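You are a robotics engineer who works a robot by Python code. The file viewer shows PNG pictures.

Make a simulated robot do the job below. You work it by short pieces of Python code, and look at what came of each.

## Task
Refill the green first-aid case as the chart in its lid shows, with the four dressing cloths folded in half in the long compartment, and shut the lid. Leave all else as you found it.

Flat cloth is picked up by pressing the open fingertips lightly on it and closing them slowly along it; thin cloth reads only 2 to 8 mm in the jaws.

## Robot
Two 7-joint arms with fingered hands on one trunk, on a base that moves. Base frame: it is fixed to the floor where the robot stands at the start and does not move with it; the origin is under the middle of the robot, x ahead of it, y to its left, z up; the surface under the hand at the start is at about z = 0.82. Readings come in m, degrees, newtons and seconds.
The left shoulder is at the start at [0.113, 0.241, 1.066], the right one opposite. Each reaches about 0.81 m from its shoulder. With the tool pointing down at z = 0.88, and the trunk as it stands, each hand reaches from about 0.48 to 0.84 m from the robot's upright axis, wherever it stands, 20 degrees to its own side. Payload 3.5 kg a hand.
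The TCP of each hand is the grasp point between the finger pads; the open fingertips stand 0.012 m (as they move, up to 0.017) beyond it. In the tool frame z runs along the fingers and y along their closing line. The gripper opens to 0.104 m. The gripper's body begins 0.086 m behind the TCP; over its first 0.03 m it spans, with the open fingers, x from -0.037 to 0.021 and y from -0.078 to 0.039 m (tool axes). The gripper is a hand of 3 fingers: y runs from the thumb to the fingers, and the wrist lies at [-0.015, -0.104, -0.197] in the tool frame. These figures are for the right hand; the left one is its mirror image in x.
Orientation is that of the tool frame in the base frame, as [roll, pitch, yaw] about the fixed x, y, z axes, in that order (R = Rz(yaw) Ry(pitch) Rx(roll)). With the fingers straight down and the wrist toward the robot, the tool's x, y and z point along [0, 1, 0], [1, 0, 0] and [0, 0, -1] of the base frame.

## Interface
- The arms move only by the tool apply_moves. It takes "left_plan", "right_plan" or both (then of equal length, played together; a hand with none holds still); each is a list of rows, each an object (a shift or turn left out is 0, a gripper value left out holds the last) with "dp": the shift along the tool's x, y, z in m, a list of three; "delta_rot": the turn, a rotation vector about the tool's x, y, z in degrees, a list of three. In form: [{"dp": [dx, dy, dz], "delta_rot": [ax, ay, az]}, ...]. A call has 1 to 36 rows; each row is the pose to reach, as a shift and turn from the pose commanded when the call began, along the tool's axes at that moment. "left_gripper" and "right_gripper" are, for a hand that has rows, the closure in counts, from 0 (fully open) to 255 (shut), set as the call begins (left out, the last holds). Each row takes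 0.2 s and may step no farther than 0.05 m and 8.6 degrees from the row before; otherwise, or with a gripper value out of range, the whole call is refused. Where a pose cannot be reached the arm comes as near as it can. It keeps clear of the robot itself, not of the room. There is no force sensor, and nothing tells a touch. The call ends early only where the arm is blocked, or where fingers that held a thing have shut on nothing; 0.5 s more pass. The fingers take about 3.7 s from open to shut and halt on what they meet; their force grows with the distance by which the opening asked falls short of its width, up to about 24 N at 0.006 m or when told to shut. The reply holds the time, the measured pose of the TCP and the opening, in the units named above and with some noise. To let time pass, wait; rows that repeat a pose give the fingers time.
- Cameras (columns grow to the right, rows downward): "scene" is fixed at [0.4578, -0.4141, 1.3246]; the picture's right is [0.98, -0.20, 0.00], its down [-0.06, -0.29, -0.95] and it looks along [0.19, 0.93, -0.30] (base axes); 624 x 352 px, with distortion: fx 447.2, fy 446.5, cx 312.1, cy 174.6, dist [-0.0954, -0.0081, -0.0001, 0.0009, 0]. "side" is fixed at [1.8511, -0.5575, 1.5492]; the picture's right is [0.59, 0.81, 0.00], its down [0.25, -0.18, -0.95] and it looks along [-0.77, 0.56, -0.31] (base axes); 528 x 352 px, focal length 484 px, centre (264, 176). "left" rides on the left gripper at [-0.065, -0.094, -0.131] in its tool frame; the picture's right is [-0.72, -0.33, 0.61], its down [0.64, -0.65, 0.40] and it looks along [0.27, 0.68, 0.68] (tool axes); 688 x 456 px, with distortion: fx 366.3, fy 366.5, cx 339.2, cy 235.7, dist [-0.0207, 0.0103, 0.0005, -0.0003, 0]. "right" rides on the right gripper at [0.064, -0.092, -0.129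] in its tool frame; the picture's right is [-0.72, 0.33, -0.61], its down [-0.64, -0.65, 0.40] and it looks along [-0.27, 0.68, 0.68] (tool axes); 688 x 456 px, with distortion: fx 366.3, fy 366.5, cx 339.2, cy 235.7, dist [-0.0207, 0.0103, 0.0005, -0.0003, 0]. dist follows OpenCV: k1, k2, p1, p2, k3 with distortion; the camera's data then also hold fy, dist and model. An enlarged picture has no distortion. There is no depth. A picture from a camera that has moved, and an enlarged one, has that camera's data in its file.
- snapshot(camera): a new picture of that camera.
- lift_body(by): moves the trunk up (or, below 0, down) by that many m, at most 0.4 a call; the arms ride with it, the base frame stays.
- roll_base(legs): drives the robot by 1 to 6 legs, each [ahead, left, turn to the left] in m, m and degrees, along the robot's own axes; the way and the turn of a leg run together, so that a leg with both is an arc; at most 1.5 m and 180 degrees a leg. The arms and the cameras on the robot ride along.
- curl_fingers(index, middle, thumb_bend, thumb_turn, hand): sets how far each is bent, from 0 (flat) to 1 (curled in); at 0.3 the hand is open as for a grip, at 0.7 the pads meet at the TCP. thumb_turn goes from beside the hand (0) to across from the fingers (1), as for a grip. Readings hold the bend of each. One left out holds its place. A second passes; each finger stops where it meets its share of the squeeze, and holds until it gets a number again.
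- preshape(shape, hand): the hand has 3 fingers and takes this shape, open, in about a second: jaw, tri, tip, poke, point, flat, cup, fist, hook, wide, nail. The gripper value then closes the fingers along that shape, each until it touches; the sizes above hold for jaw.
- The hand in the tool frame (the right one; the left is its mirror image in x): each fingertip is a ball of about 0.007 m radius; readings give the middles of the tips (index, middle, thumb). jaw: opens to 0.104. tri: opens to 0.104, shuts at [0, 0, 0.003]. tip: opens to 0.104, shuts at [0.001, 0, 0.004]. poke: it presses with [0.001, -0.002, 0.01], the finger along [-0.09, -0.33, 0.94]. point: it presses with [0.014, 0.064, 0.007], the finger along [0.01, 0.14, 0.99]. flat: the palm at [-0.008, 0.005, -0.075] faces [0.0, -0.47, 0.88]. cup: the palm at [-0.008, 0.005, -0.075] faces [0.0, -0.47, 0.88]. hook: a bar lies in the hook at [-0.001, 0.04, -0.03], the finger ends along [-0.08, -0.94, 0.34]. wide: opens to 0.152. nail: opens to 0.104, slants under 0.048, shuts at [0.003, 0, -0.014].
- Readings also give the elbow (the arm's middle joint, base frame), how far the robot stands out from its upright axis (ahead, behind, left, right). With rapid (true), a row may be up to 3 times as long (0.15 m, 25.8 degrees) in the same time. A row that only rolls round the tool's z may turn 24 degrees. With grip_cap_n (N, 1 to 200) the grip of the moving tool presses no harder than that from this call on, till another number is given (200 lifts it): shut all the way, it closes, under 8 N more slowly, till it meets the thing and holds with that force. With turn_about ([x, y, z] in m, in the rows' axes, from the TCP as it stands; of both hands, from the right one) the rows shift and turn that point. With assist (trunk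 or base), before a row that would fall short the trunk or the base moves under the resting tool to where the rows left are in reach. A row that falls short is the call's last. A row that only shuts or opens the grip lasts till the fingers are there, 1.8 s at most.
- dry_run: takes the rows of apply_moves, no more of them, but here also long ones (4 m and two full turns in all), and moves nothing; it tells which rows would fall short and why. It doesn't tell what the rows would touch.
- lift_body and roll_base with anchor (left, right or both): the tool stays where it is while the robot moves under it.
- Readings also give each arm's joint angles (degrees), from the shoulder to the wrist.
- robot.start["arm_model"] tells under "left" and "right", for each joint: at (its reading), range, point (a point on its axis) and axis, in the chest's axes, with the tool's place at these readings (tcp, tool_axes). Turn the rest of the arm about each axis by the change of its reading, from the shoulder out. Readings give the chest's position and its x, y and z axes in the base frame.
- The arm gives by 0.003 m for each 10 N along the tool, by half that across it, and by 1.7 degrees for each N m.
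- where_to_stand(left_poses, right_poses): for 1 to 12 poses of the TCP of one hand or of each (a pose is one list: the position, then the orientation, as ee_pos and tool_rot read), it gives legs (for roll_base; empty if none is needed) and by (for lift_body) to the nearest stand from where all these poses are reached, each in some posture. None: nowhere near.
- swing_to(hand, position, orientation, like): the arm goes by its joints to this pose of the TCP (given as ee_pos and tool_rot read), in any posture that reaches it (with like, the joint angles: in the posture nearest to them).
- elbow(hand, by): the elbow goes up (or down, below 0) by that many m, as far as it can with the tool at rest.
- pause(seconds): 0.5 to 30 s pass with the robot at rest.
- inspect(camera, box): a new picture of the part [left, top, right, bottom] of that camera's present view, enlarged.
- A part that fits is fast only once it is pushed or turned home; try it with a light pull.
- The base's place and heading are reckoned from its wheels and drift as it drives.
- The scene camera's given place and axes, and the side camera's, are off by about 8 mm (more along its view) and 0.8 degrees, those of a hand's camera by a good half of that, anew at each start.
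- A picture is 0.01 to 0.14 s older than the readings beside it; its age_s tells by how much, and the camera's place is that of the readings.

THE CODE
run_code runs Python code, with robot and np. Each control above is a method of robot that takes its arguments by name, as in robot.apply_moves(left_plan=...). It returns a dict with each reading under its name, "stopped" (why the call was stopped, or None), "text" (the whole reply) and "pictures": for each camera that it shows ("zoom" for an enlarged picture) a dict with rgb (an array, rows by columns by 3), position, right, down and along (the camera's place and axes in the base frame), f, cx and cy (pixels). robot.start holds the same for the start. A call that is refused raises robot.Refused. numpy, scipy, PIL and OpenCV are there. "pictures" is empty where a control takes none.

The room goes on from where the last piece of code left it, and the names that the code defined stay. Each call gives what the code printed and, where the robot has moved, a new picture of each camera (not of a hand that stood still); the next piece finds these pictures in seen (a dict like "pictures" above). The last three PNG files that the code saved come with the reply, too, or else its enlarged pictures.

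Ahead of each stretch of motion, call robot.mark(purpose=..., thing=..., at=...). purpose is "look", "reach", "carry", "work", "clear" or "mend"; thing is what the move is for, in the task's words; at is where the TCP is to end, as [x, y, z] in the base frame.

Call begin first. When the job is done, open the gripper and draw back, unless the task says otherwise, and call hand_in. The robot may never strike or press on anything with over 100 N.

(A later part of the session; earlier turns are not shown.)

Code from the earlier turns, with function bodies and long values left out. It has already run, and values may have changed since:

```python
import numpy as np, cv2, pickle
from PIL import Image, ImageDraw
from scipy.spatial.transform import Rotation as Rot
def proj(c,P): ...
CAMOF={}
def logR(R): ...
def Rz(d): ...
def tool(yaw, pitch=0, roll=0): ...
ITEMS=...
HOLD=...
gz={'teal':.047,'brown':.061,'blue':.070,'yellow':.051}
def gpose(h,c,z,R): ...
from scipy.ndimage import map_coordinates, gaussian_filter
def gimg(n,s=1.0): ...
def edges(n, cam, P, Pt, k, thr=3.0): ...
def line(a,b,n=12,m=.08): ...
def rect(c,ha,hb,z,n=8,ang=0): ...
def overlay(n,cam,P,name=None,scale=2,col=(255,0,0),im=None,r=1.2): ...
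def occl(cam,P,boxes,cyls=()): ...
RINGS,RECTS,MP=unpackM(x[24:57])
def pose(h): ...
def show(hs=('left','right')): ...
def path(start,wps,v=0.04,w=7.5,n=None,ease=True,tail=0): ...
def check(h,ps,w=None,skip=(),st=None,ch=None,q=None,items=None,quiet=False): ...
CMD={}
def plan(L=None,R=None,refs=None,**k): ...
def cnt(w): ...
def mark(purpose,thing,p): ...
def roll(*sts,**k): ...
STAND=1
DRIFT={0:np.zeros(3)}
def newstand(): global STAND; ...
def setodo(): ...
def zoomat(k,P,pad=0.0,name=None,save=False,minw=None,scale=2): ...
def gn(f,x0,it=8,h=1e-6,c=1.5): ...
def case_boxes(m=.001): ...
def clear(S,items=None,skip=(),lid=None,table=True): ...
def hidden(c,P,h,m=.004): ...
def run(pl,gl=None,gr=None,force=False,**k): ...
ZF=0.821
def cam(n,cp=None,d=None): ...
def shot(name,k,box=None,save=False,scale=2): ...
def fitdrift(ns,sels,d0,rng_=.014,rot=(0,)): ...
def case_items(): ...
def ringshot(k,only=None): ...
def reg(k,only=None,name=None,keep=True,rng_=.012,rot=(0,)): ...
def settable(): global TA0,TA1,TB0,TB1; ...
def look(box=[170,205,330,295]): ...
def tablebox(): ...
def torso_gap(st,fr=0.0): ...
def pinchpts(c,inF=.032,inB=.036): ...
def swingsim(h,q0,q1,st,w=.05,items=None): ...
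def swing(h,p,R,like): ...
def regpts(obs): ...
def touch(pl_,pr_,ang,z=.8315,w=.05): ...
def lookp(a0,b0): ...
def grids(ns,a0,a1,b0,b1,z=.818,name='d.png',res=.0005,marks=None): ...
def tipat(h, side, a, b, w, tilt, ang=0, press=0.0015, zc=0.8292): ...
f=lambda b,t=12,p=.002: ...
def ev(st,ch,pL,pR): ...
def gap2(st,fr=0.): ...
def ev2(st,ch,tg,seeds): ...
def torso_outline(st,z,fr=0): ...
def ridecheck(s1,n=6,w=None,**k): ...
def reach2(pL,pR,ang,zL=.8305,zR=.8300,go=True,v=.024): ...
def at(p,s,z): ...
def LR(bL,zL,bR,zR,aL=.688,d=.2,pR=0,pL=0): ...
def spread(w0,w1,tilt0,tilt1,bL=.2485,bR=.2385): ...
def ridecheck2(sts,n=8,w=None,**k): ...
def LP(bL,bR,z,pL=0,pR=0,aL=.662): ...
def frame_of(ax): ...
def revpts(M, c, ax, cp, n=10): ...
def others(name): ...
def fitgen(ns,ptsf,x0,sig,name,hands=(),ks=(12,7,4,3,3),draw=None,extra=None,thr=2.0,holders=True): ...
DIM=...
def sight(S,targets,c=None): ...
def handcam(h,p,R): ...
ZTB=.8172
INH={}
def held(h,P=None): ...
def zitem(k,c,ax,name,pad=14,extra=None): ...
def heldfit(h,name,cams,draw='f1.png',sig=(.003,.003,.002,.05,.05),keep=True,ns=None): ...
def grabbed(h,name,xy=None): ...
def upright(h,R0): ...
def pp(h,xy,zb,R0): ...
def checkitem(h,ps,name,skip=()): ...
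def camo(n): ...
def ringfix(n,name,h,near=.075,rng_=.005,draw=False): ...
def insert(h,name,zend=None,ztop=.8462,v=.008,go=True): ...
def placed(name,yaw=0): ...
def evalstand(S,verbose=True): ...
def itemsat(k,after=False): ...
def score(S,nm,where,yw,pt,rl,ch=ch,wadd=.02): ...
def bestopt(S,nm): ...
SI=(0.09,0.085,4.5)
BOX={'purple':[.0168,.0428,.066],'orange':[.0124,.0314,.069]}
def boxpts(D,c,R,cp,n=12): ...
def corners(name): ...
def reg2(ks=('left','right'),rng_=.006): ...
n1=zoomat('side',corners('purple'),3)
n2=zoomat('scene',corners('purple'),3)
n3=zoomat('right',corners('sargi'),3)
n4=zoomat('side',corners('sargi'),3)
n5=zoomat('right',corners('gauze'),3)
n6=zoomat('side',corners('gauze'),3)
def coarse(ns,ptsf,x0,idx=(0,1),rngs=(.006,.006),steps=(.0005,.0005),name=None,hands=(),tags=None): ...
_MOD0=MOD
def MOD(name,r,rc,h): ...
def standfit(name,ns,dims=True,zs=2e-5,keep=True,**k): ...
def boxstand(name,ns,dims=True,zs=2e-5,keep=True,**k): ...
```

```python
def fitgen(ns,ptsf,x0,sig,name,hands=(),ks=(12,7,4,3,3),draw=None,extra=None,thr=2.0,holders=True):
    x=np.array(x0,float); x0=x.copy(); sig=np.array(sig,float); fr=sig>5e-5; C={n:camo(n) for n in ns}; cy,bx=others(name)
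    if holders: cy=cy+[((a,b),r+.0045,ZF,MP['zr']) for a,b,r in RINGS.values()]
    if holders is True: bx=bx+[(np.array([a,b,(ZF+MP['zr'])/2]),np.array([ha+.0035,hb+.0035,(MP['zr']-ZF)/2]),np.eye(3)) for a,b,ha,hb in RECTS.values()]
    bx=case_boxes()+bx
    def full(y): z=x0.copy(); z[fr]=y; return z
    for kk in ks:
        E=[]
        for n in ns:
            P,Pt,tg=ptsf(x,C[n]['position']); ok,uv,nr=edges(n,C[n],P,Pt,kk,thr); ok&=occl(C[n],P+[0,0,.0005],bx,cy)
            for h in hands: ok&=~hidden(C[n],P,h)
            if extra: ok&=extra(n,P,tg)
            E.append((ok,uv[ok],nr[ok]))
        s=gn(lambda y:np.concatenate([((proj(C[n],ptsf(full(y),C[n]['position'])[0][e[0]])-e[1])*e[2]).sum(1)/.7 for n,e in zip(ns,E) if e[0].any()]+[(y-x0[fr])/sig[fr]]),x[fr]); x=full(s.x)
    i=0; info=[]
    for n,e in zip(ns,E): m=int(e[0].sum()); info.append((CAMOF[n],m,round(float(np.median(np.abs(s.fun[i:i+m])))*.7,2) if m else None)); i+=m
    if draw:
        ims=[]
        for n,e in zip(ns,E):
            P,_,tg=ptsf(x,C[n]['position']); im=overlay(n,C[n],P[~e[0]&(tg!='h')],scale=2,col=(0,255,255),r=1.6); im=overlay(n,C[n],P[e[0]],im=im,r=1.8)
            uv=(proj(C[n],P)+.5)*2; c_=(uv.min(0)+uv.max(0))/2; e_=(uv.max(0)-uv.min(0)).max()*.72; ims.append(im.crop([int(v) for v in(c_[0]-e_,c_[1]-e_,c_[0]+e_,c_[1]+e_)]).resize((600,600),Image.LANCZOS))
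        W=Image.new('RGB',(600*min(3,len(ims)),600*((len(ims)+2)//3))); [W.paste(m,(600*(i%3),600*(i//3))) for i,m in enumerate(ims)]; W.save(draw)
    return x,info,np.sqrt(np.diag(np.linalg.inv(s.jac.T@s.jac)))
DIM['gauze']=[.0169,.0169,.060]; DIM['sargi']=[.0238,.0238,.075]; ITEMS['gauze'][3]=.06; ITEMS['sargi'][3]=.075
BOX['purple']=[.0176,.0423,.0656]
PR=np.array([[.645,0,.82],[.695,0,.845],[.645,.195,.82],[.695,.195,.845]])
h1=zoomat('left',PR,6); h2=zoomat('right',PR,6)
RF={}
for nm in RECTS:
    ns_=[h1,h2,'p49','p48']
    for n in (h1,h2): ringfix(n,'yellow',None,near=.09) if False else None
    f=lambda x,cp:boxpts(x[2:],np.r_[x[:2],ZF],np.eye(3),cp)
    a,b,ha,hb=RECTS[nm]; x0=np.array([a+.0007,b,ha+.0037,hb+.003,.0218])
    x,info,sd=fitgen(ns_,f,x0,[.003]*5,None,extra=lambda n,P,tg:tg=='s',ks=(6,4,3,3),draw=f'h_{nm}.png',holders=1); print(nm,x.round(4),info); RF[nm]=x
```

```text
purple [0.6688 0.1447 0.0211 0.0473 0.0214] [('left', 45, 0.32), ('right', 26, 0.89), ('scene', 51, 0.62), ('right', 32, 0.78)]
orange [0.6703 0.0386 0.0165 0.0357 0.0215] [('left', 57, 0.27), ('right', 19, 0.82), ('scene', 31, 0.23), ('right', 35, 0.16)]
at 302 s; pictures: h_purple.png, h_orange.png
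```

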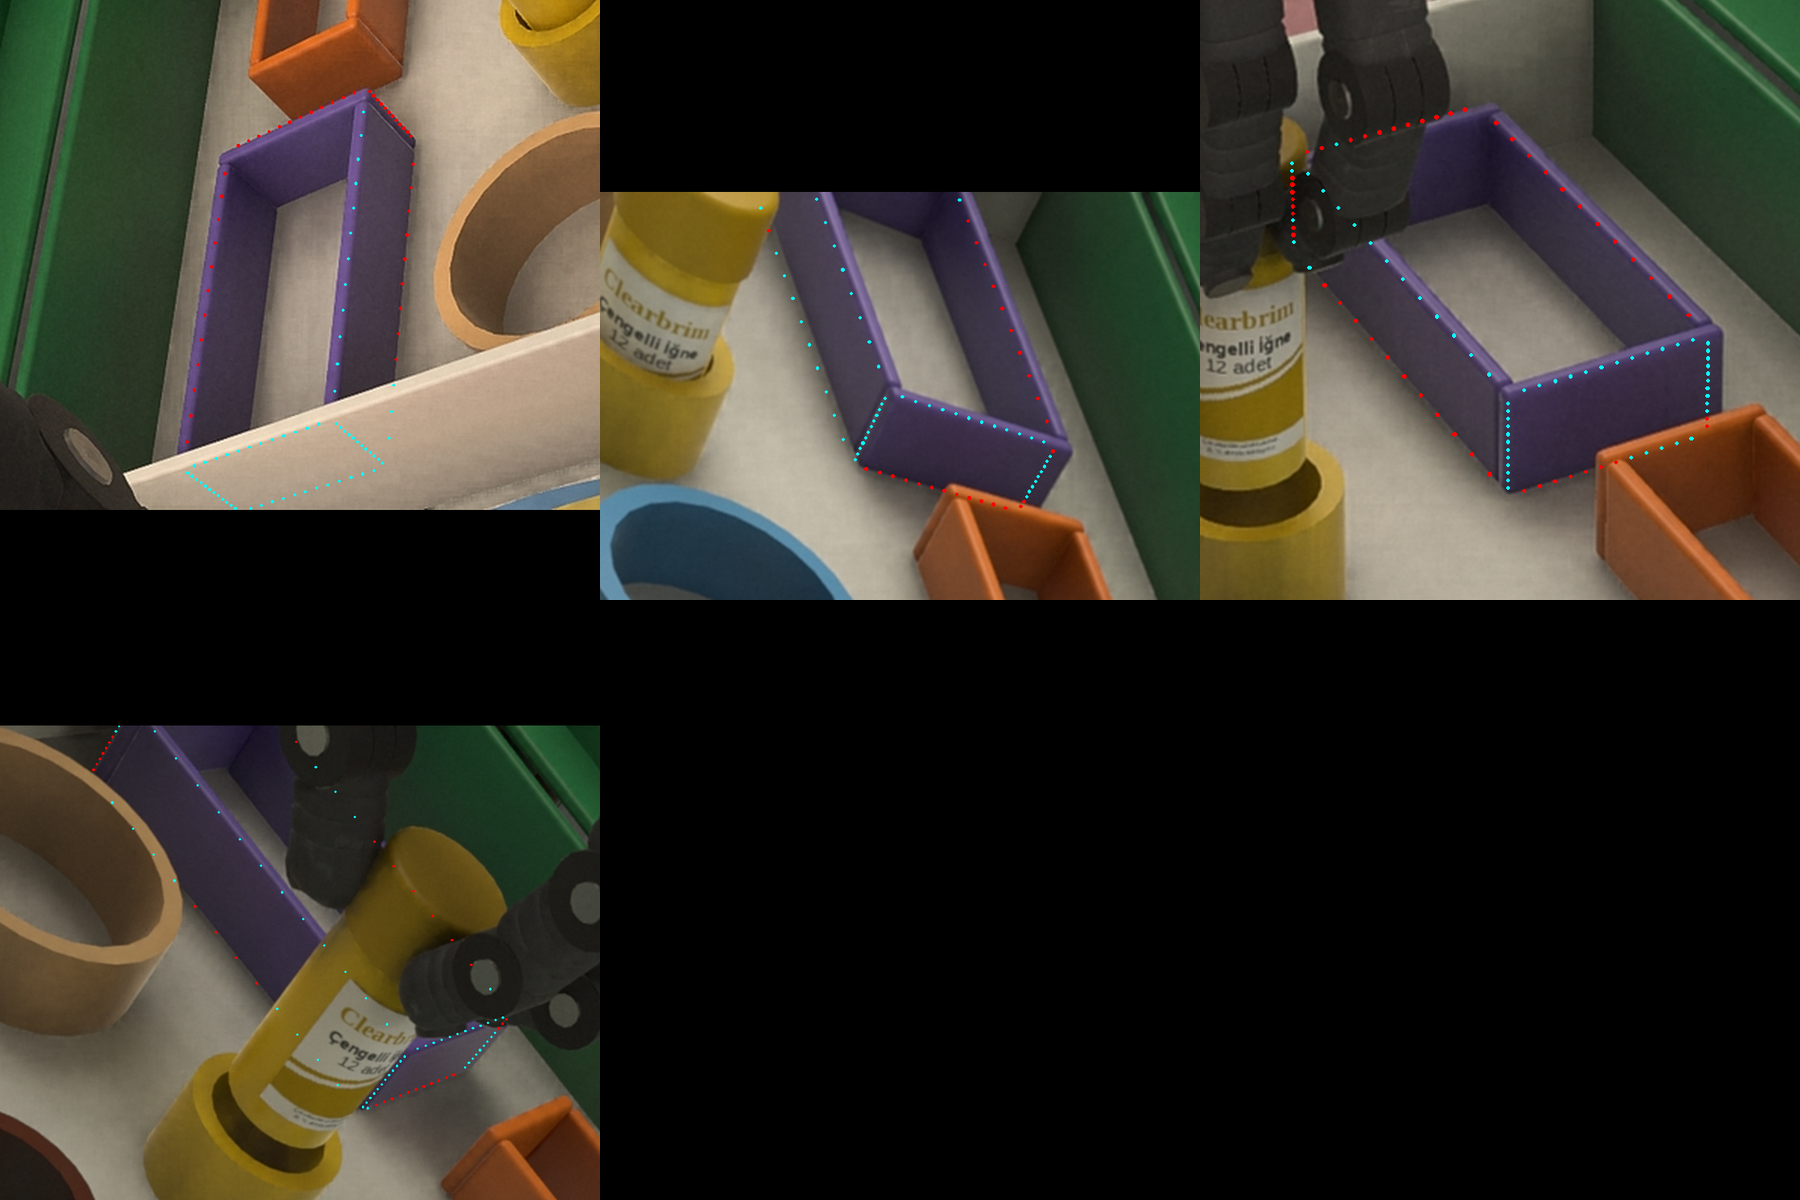

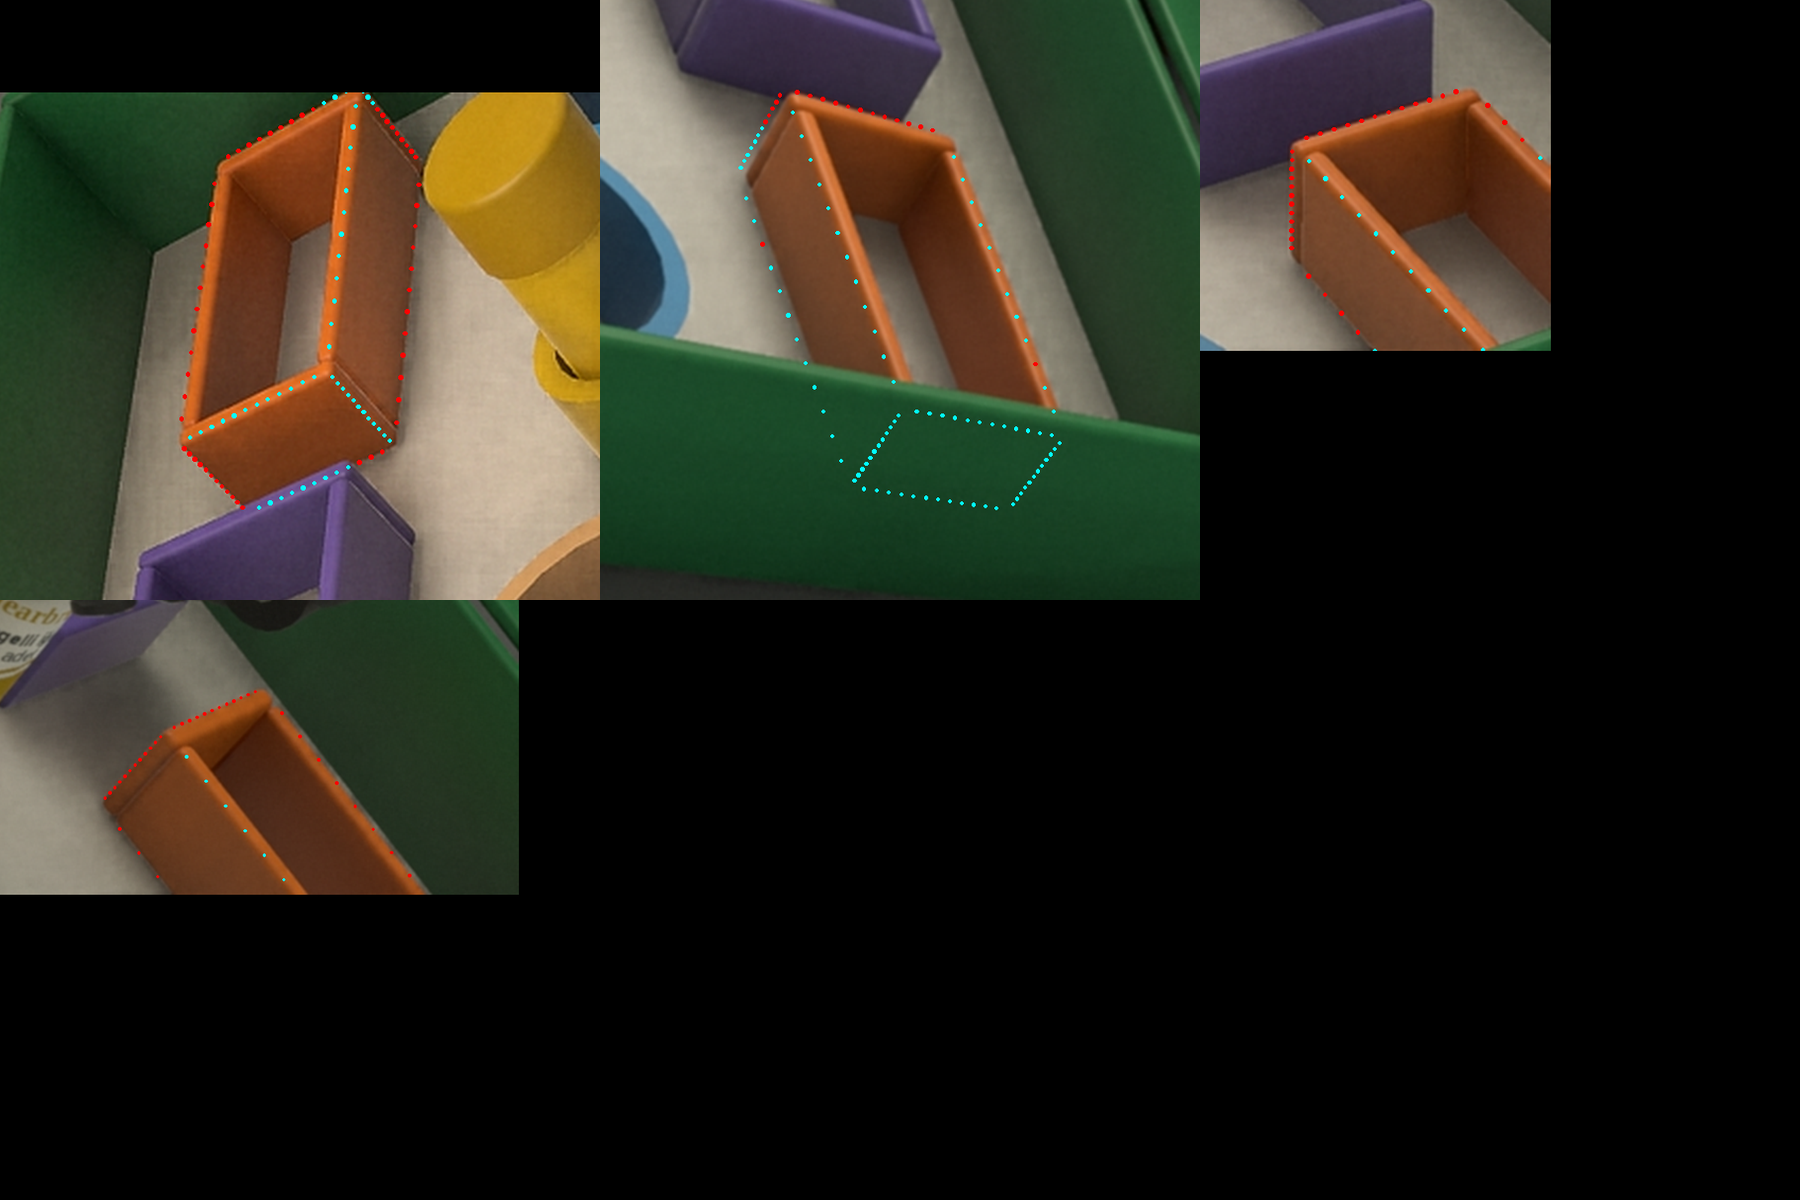

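```python
show()
a=shot('s0','scene',None,True); b=shot('l0','left',None,True); c=shot('r0','right',None,True)
```

```text
t 301.8 stand [0.0888 0.0898 4.8013] chest [0.0957 0.0007 1.0723]
  left [0.5391 0.3676 0.9753] [-57.4  -0.    0.3] w 0.0391 q [106.6, 70.6, -70.6, 117.4, 108.8, -72.1, -13.6] tips [[-0.0058, 0.0269, 0.0033], [0.0108, 0.0271, 0.0036], [0.0001, -0.0281, 0.0026]]
  right [ 0.5702 -0.2244  0.9648] [38.9  2.9  0. ] w 0.0541 q [95.5, 93.7, -62.2, 122.9, 103.1, -65.2, -3.6] tips [[0.0062, 0.0338, 0.0038], [-0.0105, 0.0346, 0.0045], [0.0009, -0.0349, 0.003]]
at 302 s; pictures: s0.png, l0.png, r0.png
```

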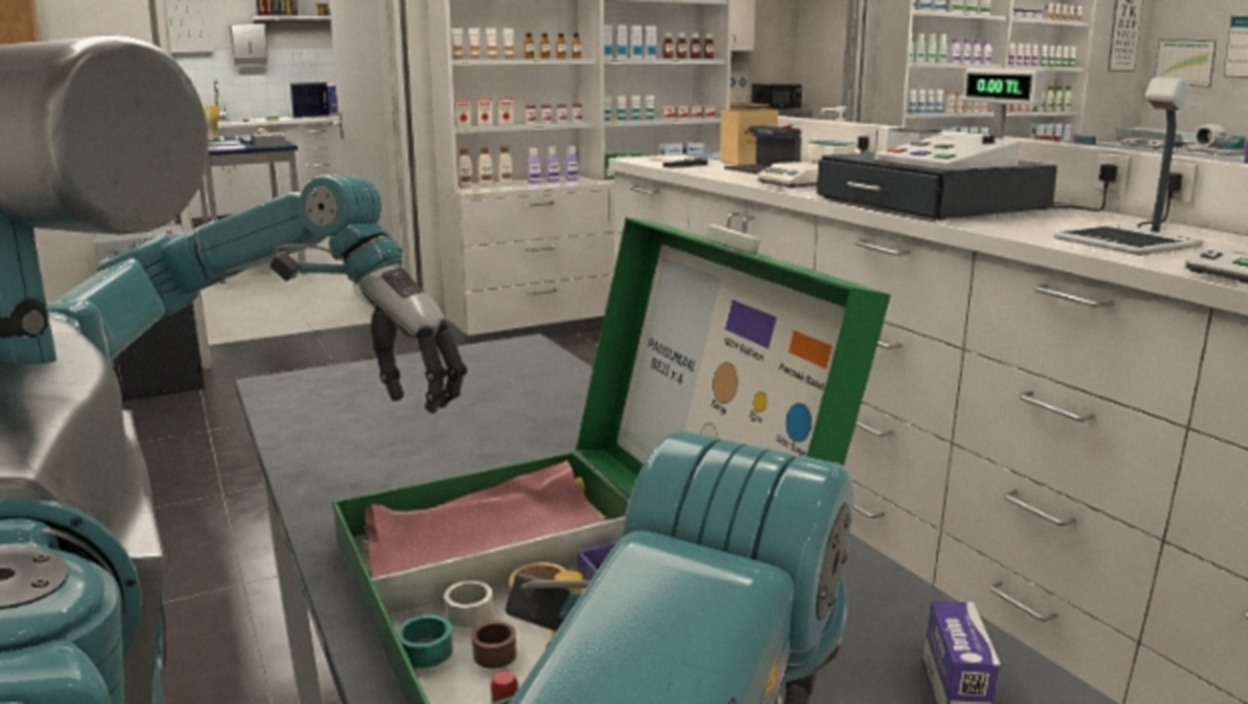

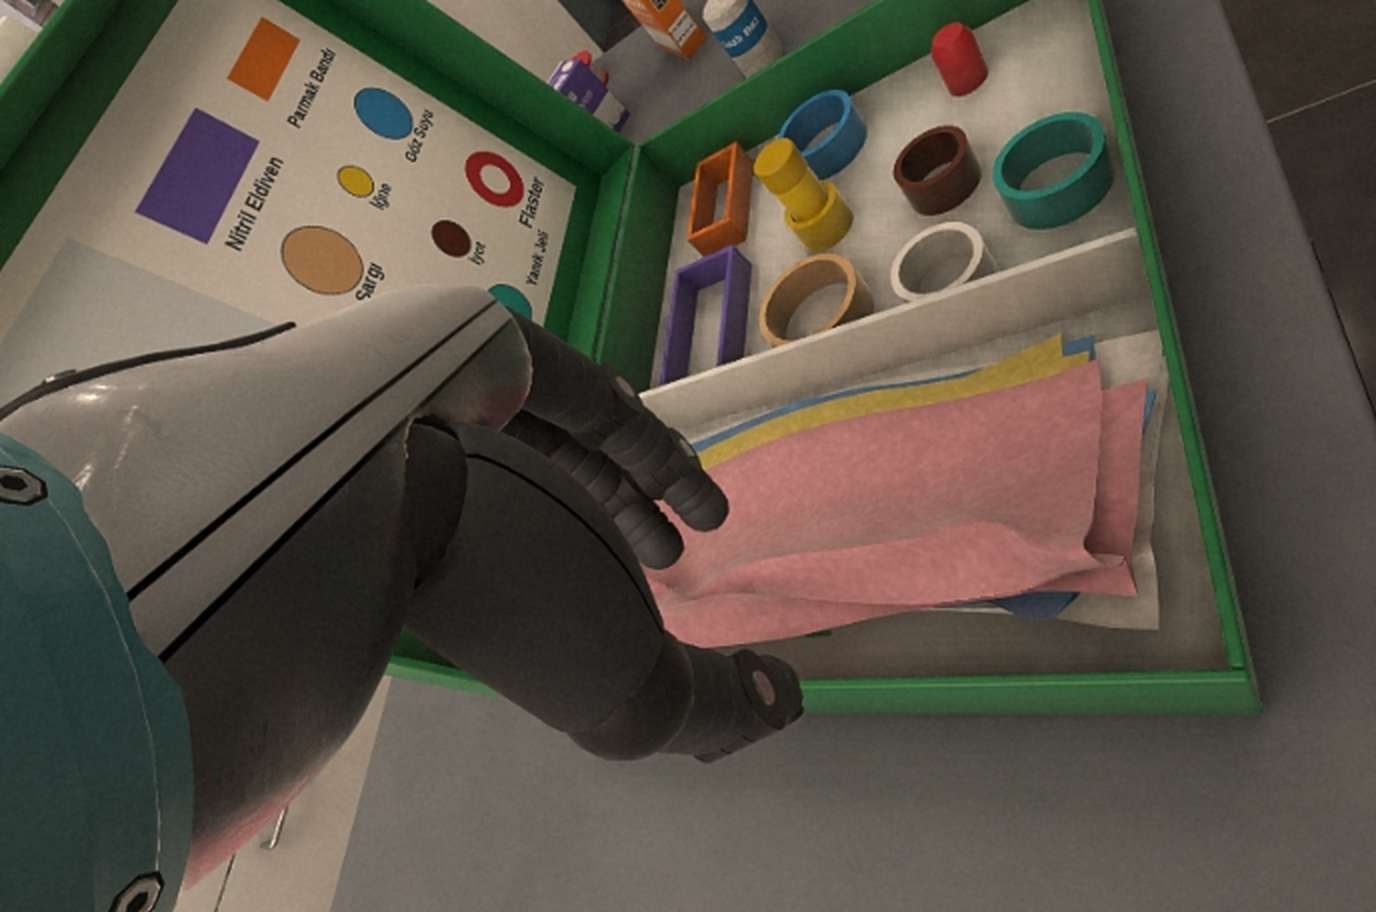

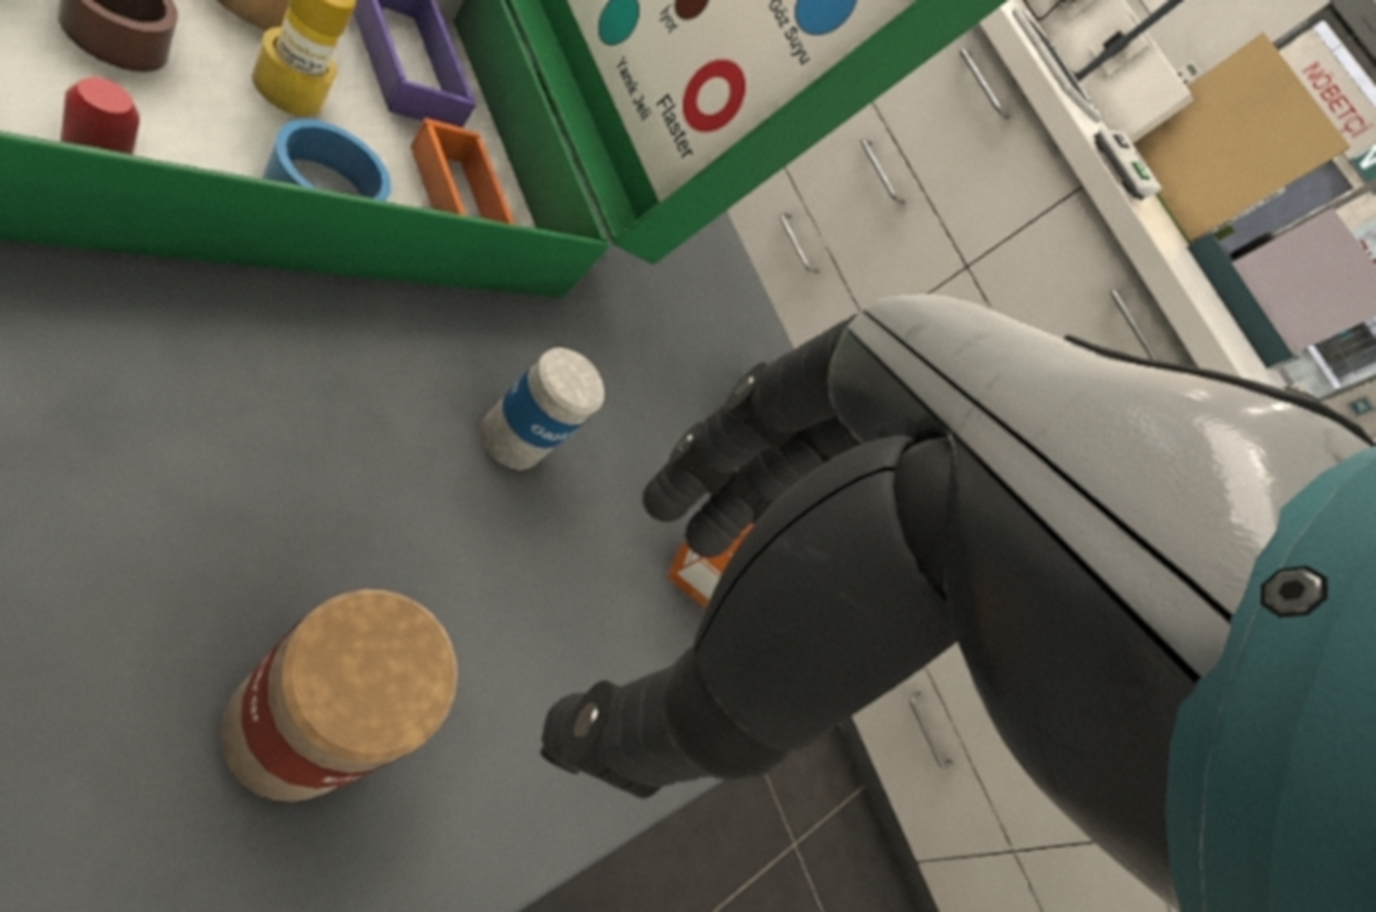

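```python
PR=np.array([[.645,.0,.843],[.695,.195,.843],[.645,.195,.843],[.695,.0,.843],[.56,.1,.843]])
nl=zoomat('left',PR,10); nr_=zoomat('right',PR,10)
RECTS['purple']=[.6701,.1446,.0188,.0435]; HOLD['purple']=(.6701,.1446)
for n in(nl,nr_): print(ringfix(n,'yellow','left',near=.12))
def rectfit(name,ns,x0=None,draw='f1.png'):
    def f(x,cp):
        L=[rect(x[:2],x[2],x[3],MP['zr'],12,x[5]),rect(x[:2],x[2]+x[4],x[3]+x[4],MP['zr'],12,x[5])]
        P=np.vstack([l[0] for l in L]); return P,np.vstack([l[1] for l in L]),np.array(['s']*len(P))
    x0=np.r_[RECTS[name],MP['wall2'],0] if x0 is None else x0
    x,info,sd=fitgen(ns,f,x0,[.003,.003,.002,.002,.0005,1e-6],None,hands=('left','right'),ks=(4,3,3),draw=draw,holders=False)
    print(name,x.round(4),info,(sd*1e3).round(2)); return x
xp=rectfit('purple',[nl,nr_]); xo=rectfit('orange',[nl,nr_],draw='f2.png')
```

```text
('left', [0.2, -0.1], 461, 0.15)
('right', [-1.3, 0.4], 260, 0.21)
purple [0.6698 0.1443 0.0194 0.0436 0.0033 0.    ] [('left', 72, 0.26), ('right', 64, 0.4)] [0.04 1.67 0.06 1.67 0.08]
orange [0.6698 0.0389 0.0134 0.0324 0.0033 0.    ] [('left', 82, 0.22), ('right', 72, 0.23)] [0.04 0.09 0.05 0.1  0.07]
at 302 s; pictures: f1.png, f2.png
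```

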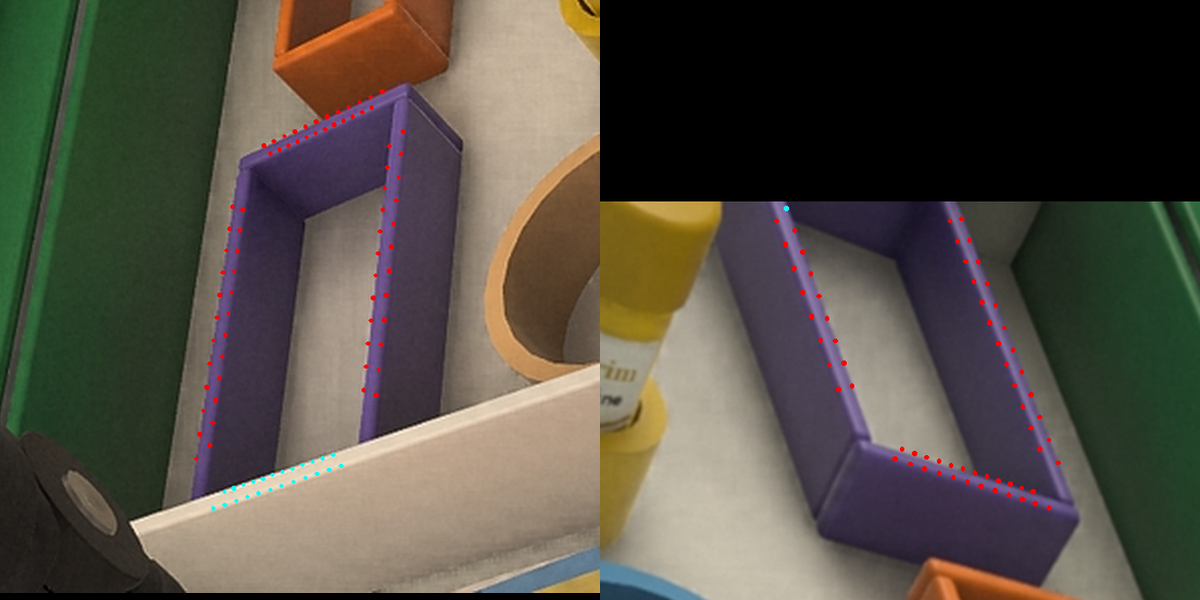

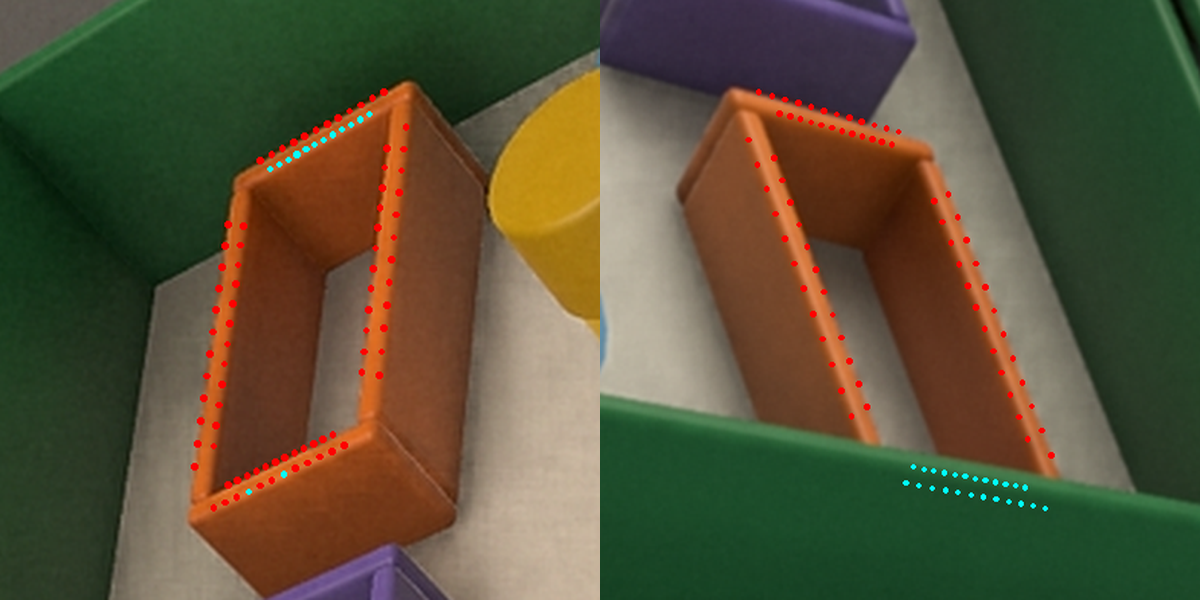

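```python
RECTS['purple']=[.6699,.1444,.0193,.0437]; HOLD['purple']=(.6699,.1444); RECTS['orange']=[.6699,.0388,.0134,.0324]; HOLD['orange']=(.6699,.0388)
INHR={}
def heldR(h,P=None): return (P or pose(h))[1]@INHR[h]
def bgrabbed(h,name):
    grabbed(h,name); INHR[h]=pose(h)[1].T@Rz(ITEMS[name][5])
def bpp(h,xy,zb,yaw=0):
    R=Rz(yaw)@INHR[h].T; return (np.r_[xy,zb]-R@INH[h][0],R)
def bcorn(h,name,P=None,pad=0.):
    c,_=held(h,P); R=heldR(h,P); D=BOX[name]
    return np.array([c+R@np.array([i*(D[0]+pad),j*(D[1]+pad),z]) for i in(-1,1) for j in(-1,1) for z in(0,D[2])])
def bzoom(k,h,name,pad=14,extra=None):
    P=bcorn(h,name,pad=.004)
    return zoomat(k,P if extra is None else np.vstack([P,extra]),pad)
def bheldfit(h,name,ns,draw='f1.png',sig=(.003,.003,.002,.03,.03,.05),keep=True,dims=False,ks=(7,5,3,3)):
    c,_=held(h); R0=heldR(h)
    f=lambda x,cp:boxpts(x[6:],x[:3],Rot.from_rotvec(x[3:6]).as_matrix()@R0,cp)
    x,info,sd=fitgen(ns,f,np.r_[c,0,0,0,BOX[name]],list(sig)+([.002,.002,.003] if dims else [1e-5]*3),name,hands=('left','right'),draw=draw,extra=lambda n,P,tg:tg!='h',ks=ks)
    Rb=Rot.from_rotvec(x[3:6]).as_matrix()@R0; p,R=pose(h)
    print(name,'bottom',x[:3].round(4),'shift mm',((x[:3]-c)*1e3).round(1),'rot',np.degrees(x[3:6]).round(2),'abs',np.degrees(logR(Rb)).round(2),x[6:].round(4),info)
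    if keep: INH[h]=(R.T@(x[:3]-p),R.T@Rb[:,2]); INHR[h]=R.T@Rb
    return x
def bcheck(h,ps,name,skip=()):
    c=(9,'',0); D=BOX[name]; g=np.array([[i*D[0],j*D[1],z*D[2]] for i in(-1,0,1) for j in np.linspace(-1,1,7) for z in np.linspace(0,1,5)])
    for i,P in enumerate(ps):
        S=np.c_[held(h,P)[0]+g@heldR(h,P).T,np.zeros(len(g))]; c=min(c,clear(S,None,(name,'table')+tuple(skip))+(i,))
    print('  item',c)
def binsert(h,name,zend=None,ztop=.8462,v=.008,go=True):
    p,R=pose(h); e=(CMD[h][0]-p)*.3; e[2]=0; a=bpp(h,HOLD[name],ztop); b=bpp(h,HOLD[name],ZF if zend is None else zend)
    a=(a[0]+e,a[1]); b=(b[0]+e,b[1]); ps=path(CMD[h],[a],n=2,ease=False)+path(a,[b],v=v); pl={h:(CMD[h],ps)}
    check(h,ps,skip=(name,))
    if go: run(pl); print('bottom',held(h)[0].round(4))
    return pl
h='right'; nm='purple'
for pt,rl in((0,10),(0,15),(0,20),(0,25),(8,15)):
    R=tool(ITEMS[nm][5],pt,rl); g=gpose(h,ITEMS[nm][1],ZTB+gz[nm],R)
    print(pt,rl); check(h,path(pose(h),[(g+[0,0,.045],R),(g,R)]),w=.055,skip=(nm,))
    R=tool(0,pt,rl); g=gpose(h,HOLD[nm],ZF+gz[nm],R); check(h,path(pose(h),[(g+[0,0,.045],R),(g,R)])[-4:],w=.05,skip=(nm,))
```

```text
0 10
  right: n=13 ikerr=0.0000 margin=(22, 0) hand=(-0.0044, 'lid', 10) arm=(0.0668, 'lid', 12) self=(0.07, 10) qend=[ 96.  35. -74.  71.  46. -79.  77.]
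  right: n=4 ikerr=0.0001 margin=(24, 0) hand=(0.0136, 'case', 3) arm=(0.0836, 'sargi', 3) self=(0.043, 1) qend=[ 98.  17. -81. 100.  48. -87.  89.]
0 15
  right: n=13 ikerr=0.0000 margin=(22, 0) hand=(0.0072, 'lid', 11) arm=(0.0829, 'lid', 12) self=(0.074, 10) qend=[ 94.  38. -72.  75.  47. -75.  80.]
  right: n=4 ikerr=0.0001 margin=(27, 0) hand=(0.0134, 'case', 3) arm=(0.0736, 'sargi', 3) self=(0.048, 1) qend=[ 96.  20. -79. 103.  47. -83.  90.]
0 20
  right: n=13 ikerr=0.0000 margin=(22, 0) hand=(0.0194, 'lid', 12) arm=(0.0865, 'sargi', 12) self=(0.079, 10) qend=[ 92.  41. -71.  78.  47. -71.  83.]
  right: n=4 ikerr=0.0001 margin=(31, 0) hand=(0.0128, 'case', 3) arm=(0.0649, 'sargi', 3) self=(0.053, 1) qend=[ 94.  23. -78. 105.  46. -79.  92.]
0 25
  right: n=13 ikerr=0.0000 margin=(22, 0) hand=(0.0327, 'lid', 12) arm=(0.0856, 'sargi', 12) self=(0.082, 10) qend=[ 90.  44. -70.  81.  47. -67.  86.]
  right: n=4 ikerr=0.0001 margin=(33, 0) hand=(0.0123, 'case', 3) arm=(0.0559, 'sargi', 3) self=(0.058, 1) qend=[ 92.  26. -77. 107.  45. -75.  94.]
8 15
  right: n=13 ikerr=0.0000 margin=(22, 0) hand=(-0.0054, 'lid', 12) arm=(0.0753, 'lid', 12) self=(0.076, 10) qend=[ 92.  39. -73.  82.  36. -77.  88.]
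  right: n=4 ikerr=0.0000 margin=(25, 0) hand=(0.0155, 'case', 3) arm=(0.0654, 'sargi', 3) self=(0.048, 1) qend=[ 94.  20. -81. 108.  37. -86.  96.]
at 302 s; pictures: none, as the robot has not moved
```

```python
gz['purple']=.052
R=tool(ITEMS[nm][5],0,20); g=gpose(h,ITEMS[nm][1],ZTB+gz[nm],R)
mid=((pose(h)[0]+g)/2+[0,-.015,0],tool(3,1,13)); mid[0][2]=.96
pl=plan(R=[mid,(g+[0,0,.04],R)]); check(h,pl[h][1],w=.056)
mark('reach','purple glove box',g)
run(pl,None,cnt(.057)); show((h,))
ns=[zoomat(k,corners(nm),14 if k=='right' else 5) for k in('right','scene','left')]
x=boxstand(nm,ns[:1],dims=False,hands=(h,),draw='f1.png',keep=False)
```

```text
right: n=12 ikerr=0.0000 margin=(23, 0) hand=(0.0209, 'purple', 11) arm=(0.1028, 'lid', 11) self=(0.079, 11) qend=[ 97.  41. -71.  78.  50. -75.  82.]
  dry: every row is in reach
  right at [ 0.8415 -0.131   0.9146] [-33.8  -0.   19.8] err mm [-0.1 -0.1 -0.2] w 0.0568
t 304.6 stand [0.0885 0.0919 4.7013] chest [ 0.0956 -0.0017  1.0729]
  right [ 0.8415 -0.131   0.9146] [-33.8  -0.   19.8] w 0.0568 q [97.0, 40.7, -71.3, 78.1, 49.6, -74.7, 81.8] tips [[0.0058, 0.035, 0.0042], [-0.0105, 0.0346, 0.0045], [0.0002, -0.0359, 0.0022]]
purple [ 0.8421 -0.1306  0.8172] -33.36 [0.0176 0.0423 0.0656] [('right', 43, 0.38)]
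at 305 s; pictures: scene, right, side, f1.png
```

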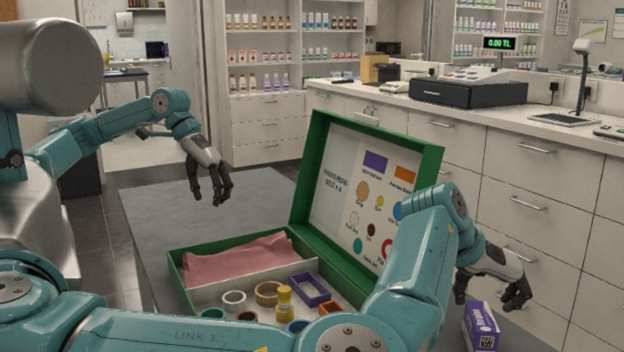

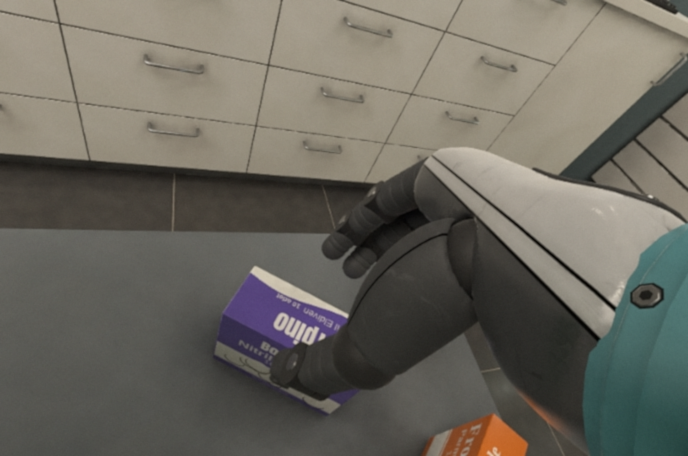

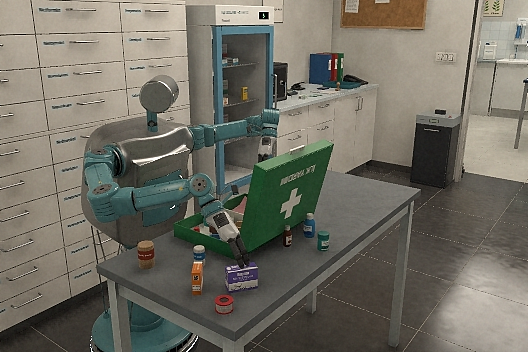

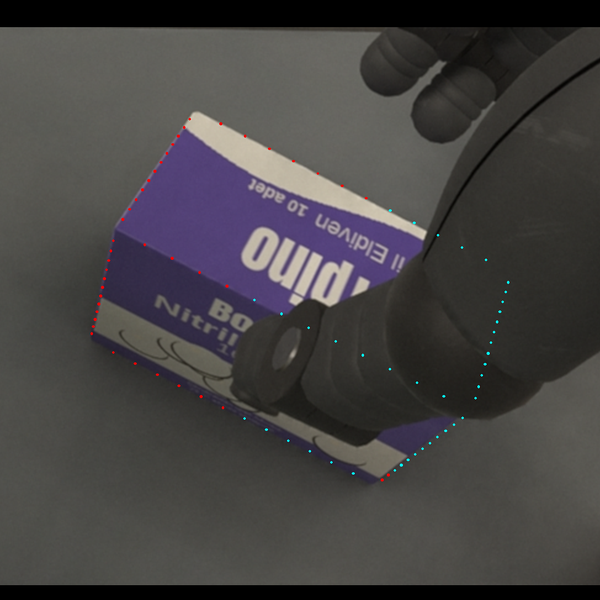

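```python
ITEMS[nm][1]=tuple(x[:2]); ITEMS[nm][5]=np.degrees(x[3])
R=tool(ITEMS[nm][5],0,20); g=gpose(h,ITEMS[nm][1],ZTB+gz[nm],R)
pl=plan(R=[(g,R)],refs=CMD,v=.02); check(h,pl[h][1],w=.056,skip=(nm,)); run(pl)
run(plan(R=[(g,R)],refs=CMD,n=1),None,255,grip_cap_n=15); show((h,))
bgrabbed(h,nm)
ns=[bzoom(k,h,nm,14 if k=='right' else 4) for k in('right','scene','side')]
x=bheldfit(h,nm,ns[:1],sig=(.003,.003,2e-5,.02,.02,.05),keep=False,draw='f1.png')
x2=bheldfit(h,nm,ns,sig=(.003,.003,2e-5,.02,.02,.05),keep=False,draw='f2.png')
```

```text
right: n=4 ikerr=0.0000 margin=(41, 0) hand=(0.019, 'lid', 3) arm=(0.0878, 'sargi', 3) self=(0.079, 0) qend=[ 93.  41. -72.  78.  47. -70.  83.]
  dry: every row is in reach
  right at [ 0.8426 -0.1302  0.8745] [-33.3   0.1  19.8] err mm [ 0.1 -0.1 -0.3] w 0.0568
  dry: every row is in reach
  right at [ 0.8427 -0.1301  0.8745] [-33.3   0.1  19.8] err mm [ 0.2  0.  -0.3] w 0.0283
t 307.5 stand [0.0885 0.0919 4.7013] chest [ 0.0957 -0.0016  1.0729]
  right [ 0.8427 -0.1301  0.8745] [-33.3   0.1  19.8] w 0.0283 q [92.5, 40.8, -71.8, 77.9, 46.8, -70.6, 83.1] tips [[0.0052, 0.0196, 0.0038], [-0.0107, 0.0208, 0.004], [0.0002, -0.0259, 0.0024]]
purple bottom [ 0.8429 -0.1296  0.8172] shift mm [0.8 1.  0. ] rot [-0.67 -3.02 -1.64] abs [  0.23  -3.13 -34.99] [0.0176 0.0423 0.0656] [('right', 47, 0.5)]
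purple bottom [ 0.8418 -0.1312  0.8172] shift mm [-0.3 -0.6  0. ] rot [-2.15 -1.82 -2.04] abs [ -1.56  -2.39 -35.4 ] [0.0176 0.0423 0.0656] [('right', 44, 0.49), ('scene', 42, 0.82), ('side', 70, 1.38)]
at 308 s; pictures: scene, right, side, f1.png, f2.png
```

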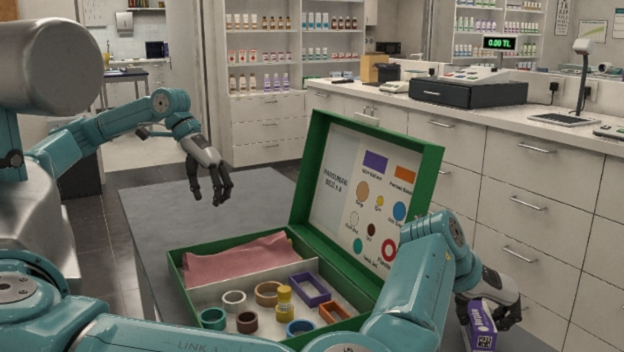

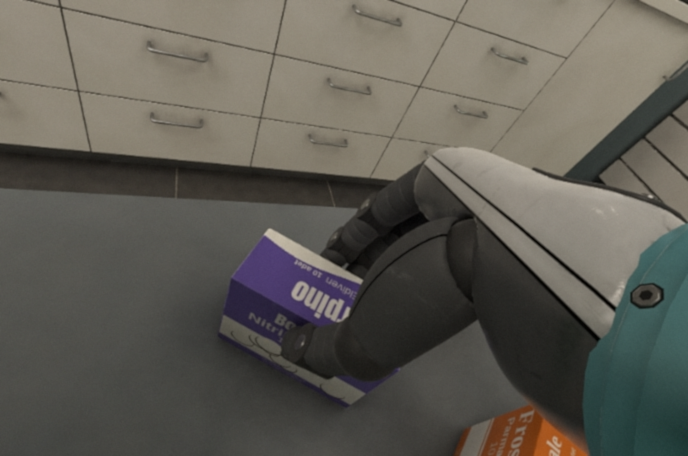

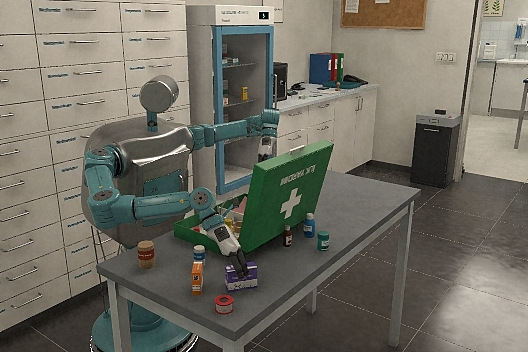

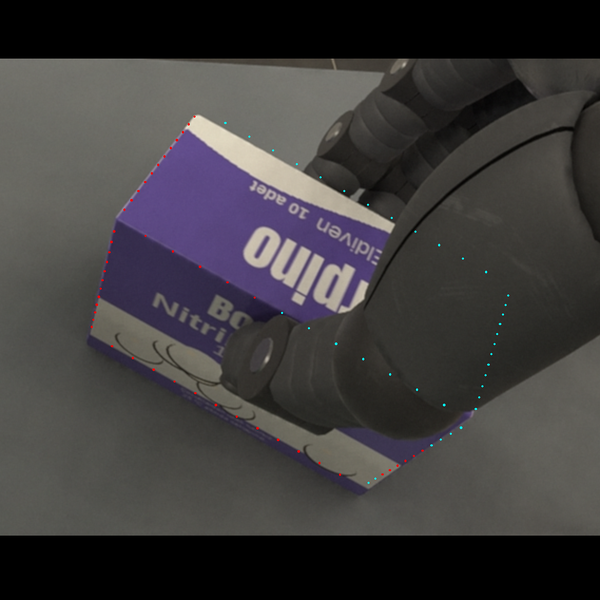

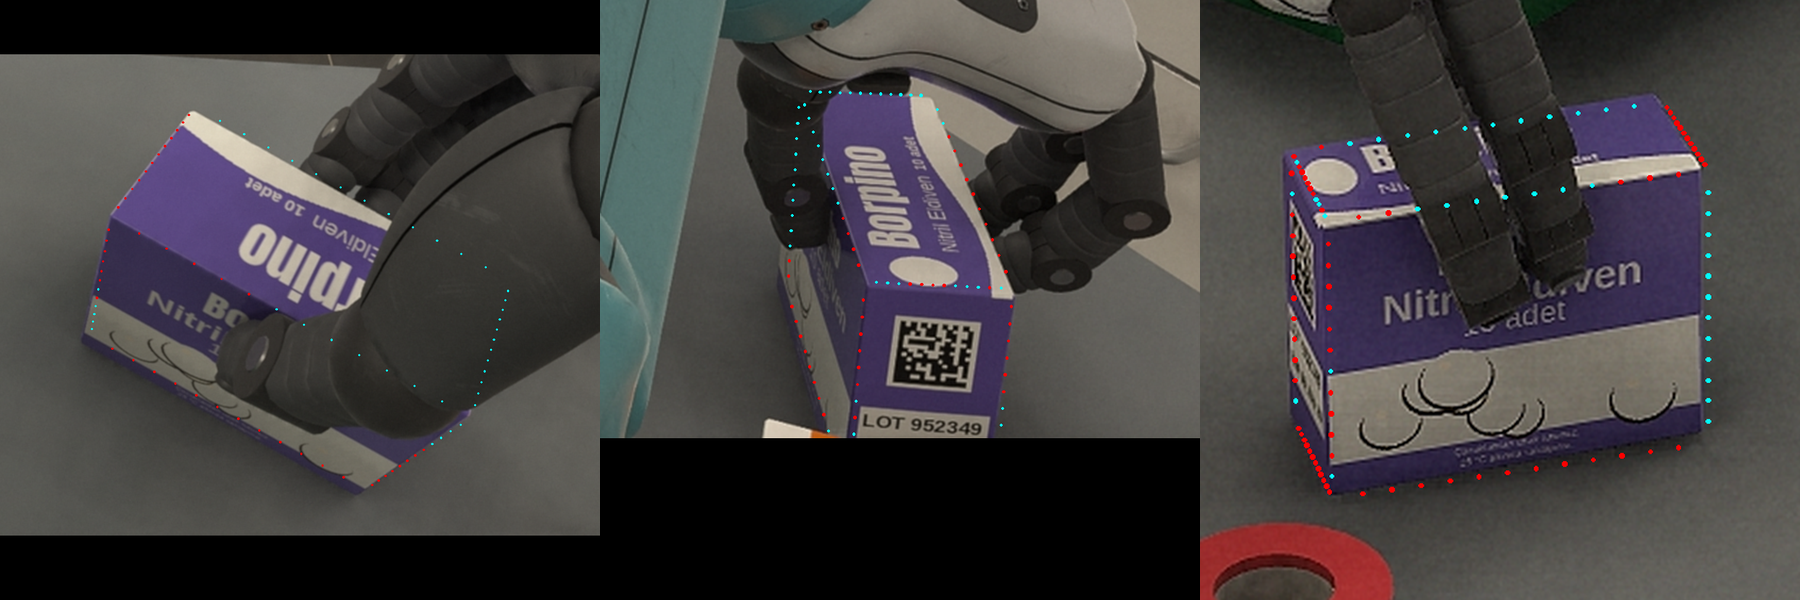

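```python
def bcoarse(h,name,ns,idx=(0,1,5),rngs=(.005,.005,.06),steps=(.0005,.0005,.015)):
    c,_=held(h); R0=heldR(h); f=lambda x,cp:boxpts(BOX[name],x[:3],Rot.from_rotvec(x[3:6]).as_matrix()@R0,cp)
    x=coarse(ns,f,np.r_[c,0,0,0],idx,rngs,steps,name=name,hands=('left','right')); print('coarse',((x[:3]-c)*1e3).round(1),np.degrees(x[3:]).round(1))
    Rb=Rot.from_rotvec(x[3:6]).as_matrix()@R0; p,R=pose(h); INH[h]=(R.T@(x[:3]-p),R.T@Rb[:,2]); INHR[h]=R.T@Rb
bgrabbed(h,nm); p,R=pose(h); INH[h]=(INH[h][0]+[0,-.002,0],INH[h][1])
bcoarse(h,nm,ns[:1],rngs=(.003,.003,.06))
x=bheldfit(h,nm,ns[:1],sig=(.003,.003,2e-5,.01,.01,.05),keep=True,draw='f1.png',ks=(3,3,3))
```

```text
coarse [0.  0.5 0. ] [0.  0.  0.9]
purple bottom [ 0.8408 -0.1288  0.8172] shift mm [0.3 0.2 0. ] rot [ 0.   -0.87 -0.97] abs [  0.25  -0.85 -33.47] [0.0176 0.0423 0.0656] [('right', 52, 0.63)]
at 308 s; pictures: f1.png
```

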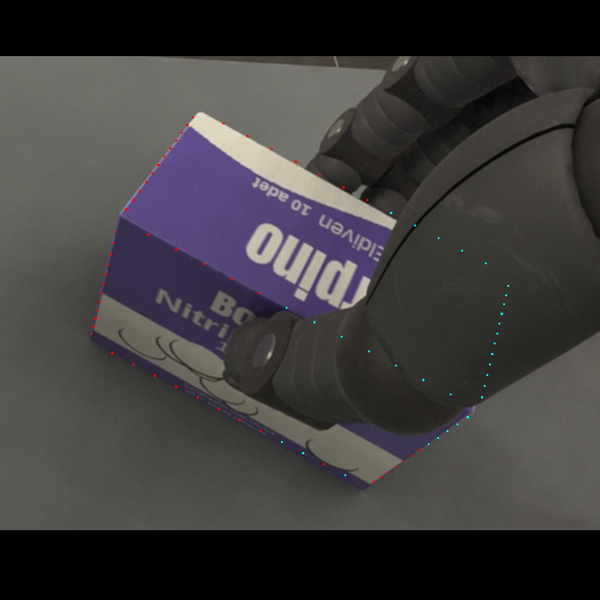

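```python
y0=ITEMS[nm][5]; c0=held(h)[0]
wp=[(CMD[h][0]+[-.002,0,.03],CMD[h][1]),bpp(h,(.79,-.125),.885,-24),bpp(h,(.70,-.085),.897,-8),bpp(h,(.662,-.0),.895,0),bpp(h,(.668,.115),.882,0),bpp(h,HOLD[nm],.862,0),bpp(h,HOLD[nm],.8505,0)]
pl=plan(R=wp,refs=CMD,v=.035); ps=pl[h][1]
check(h,ps,w=.036,skip=(nm,)); bcheck(h,ps,nm); print(len(ps)); print(np.array([held(h,P)[0] for P in ps]).round(3))
```

```text
right: n=15 ikerr=0.0000 margin=(27, 7) hand=(0.02, 'lid', 0) arm=(0.0857, 'sargi', 14) self=(0.052, 13) qend=[ 98.  22. -77. 104.  51. -81.  91.]
  item (0.0169, 'case', 14)
15
[[ 0.84  -0.129  0.836]
 [ 0.827 -0.128  0.865]
 [ 0.798 -0.126  0.882]
 [ 0.766 -0.12   0.89 ]
 [ 0.735 -0.108  0.894]
 [ 0.707 -0.091  0.897]
 [ 0.685 -0.066  0.897]
 [ 0.67  -0.037  0.896]
 [ 0.662 -0.005  0.895]
 [ 0.663  0.028  0.894]
 [ 0.664  0.061  0.891]
 [ 0.667  0.094  0.886]
 [ 0.669  0.127  0.878]
 [ 0.67   0.144  0.862]
 [ 0.67   0.144  0.85 ]]
at 308 s; pictures: none, as the robot has not moved
```

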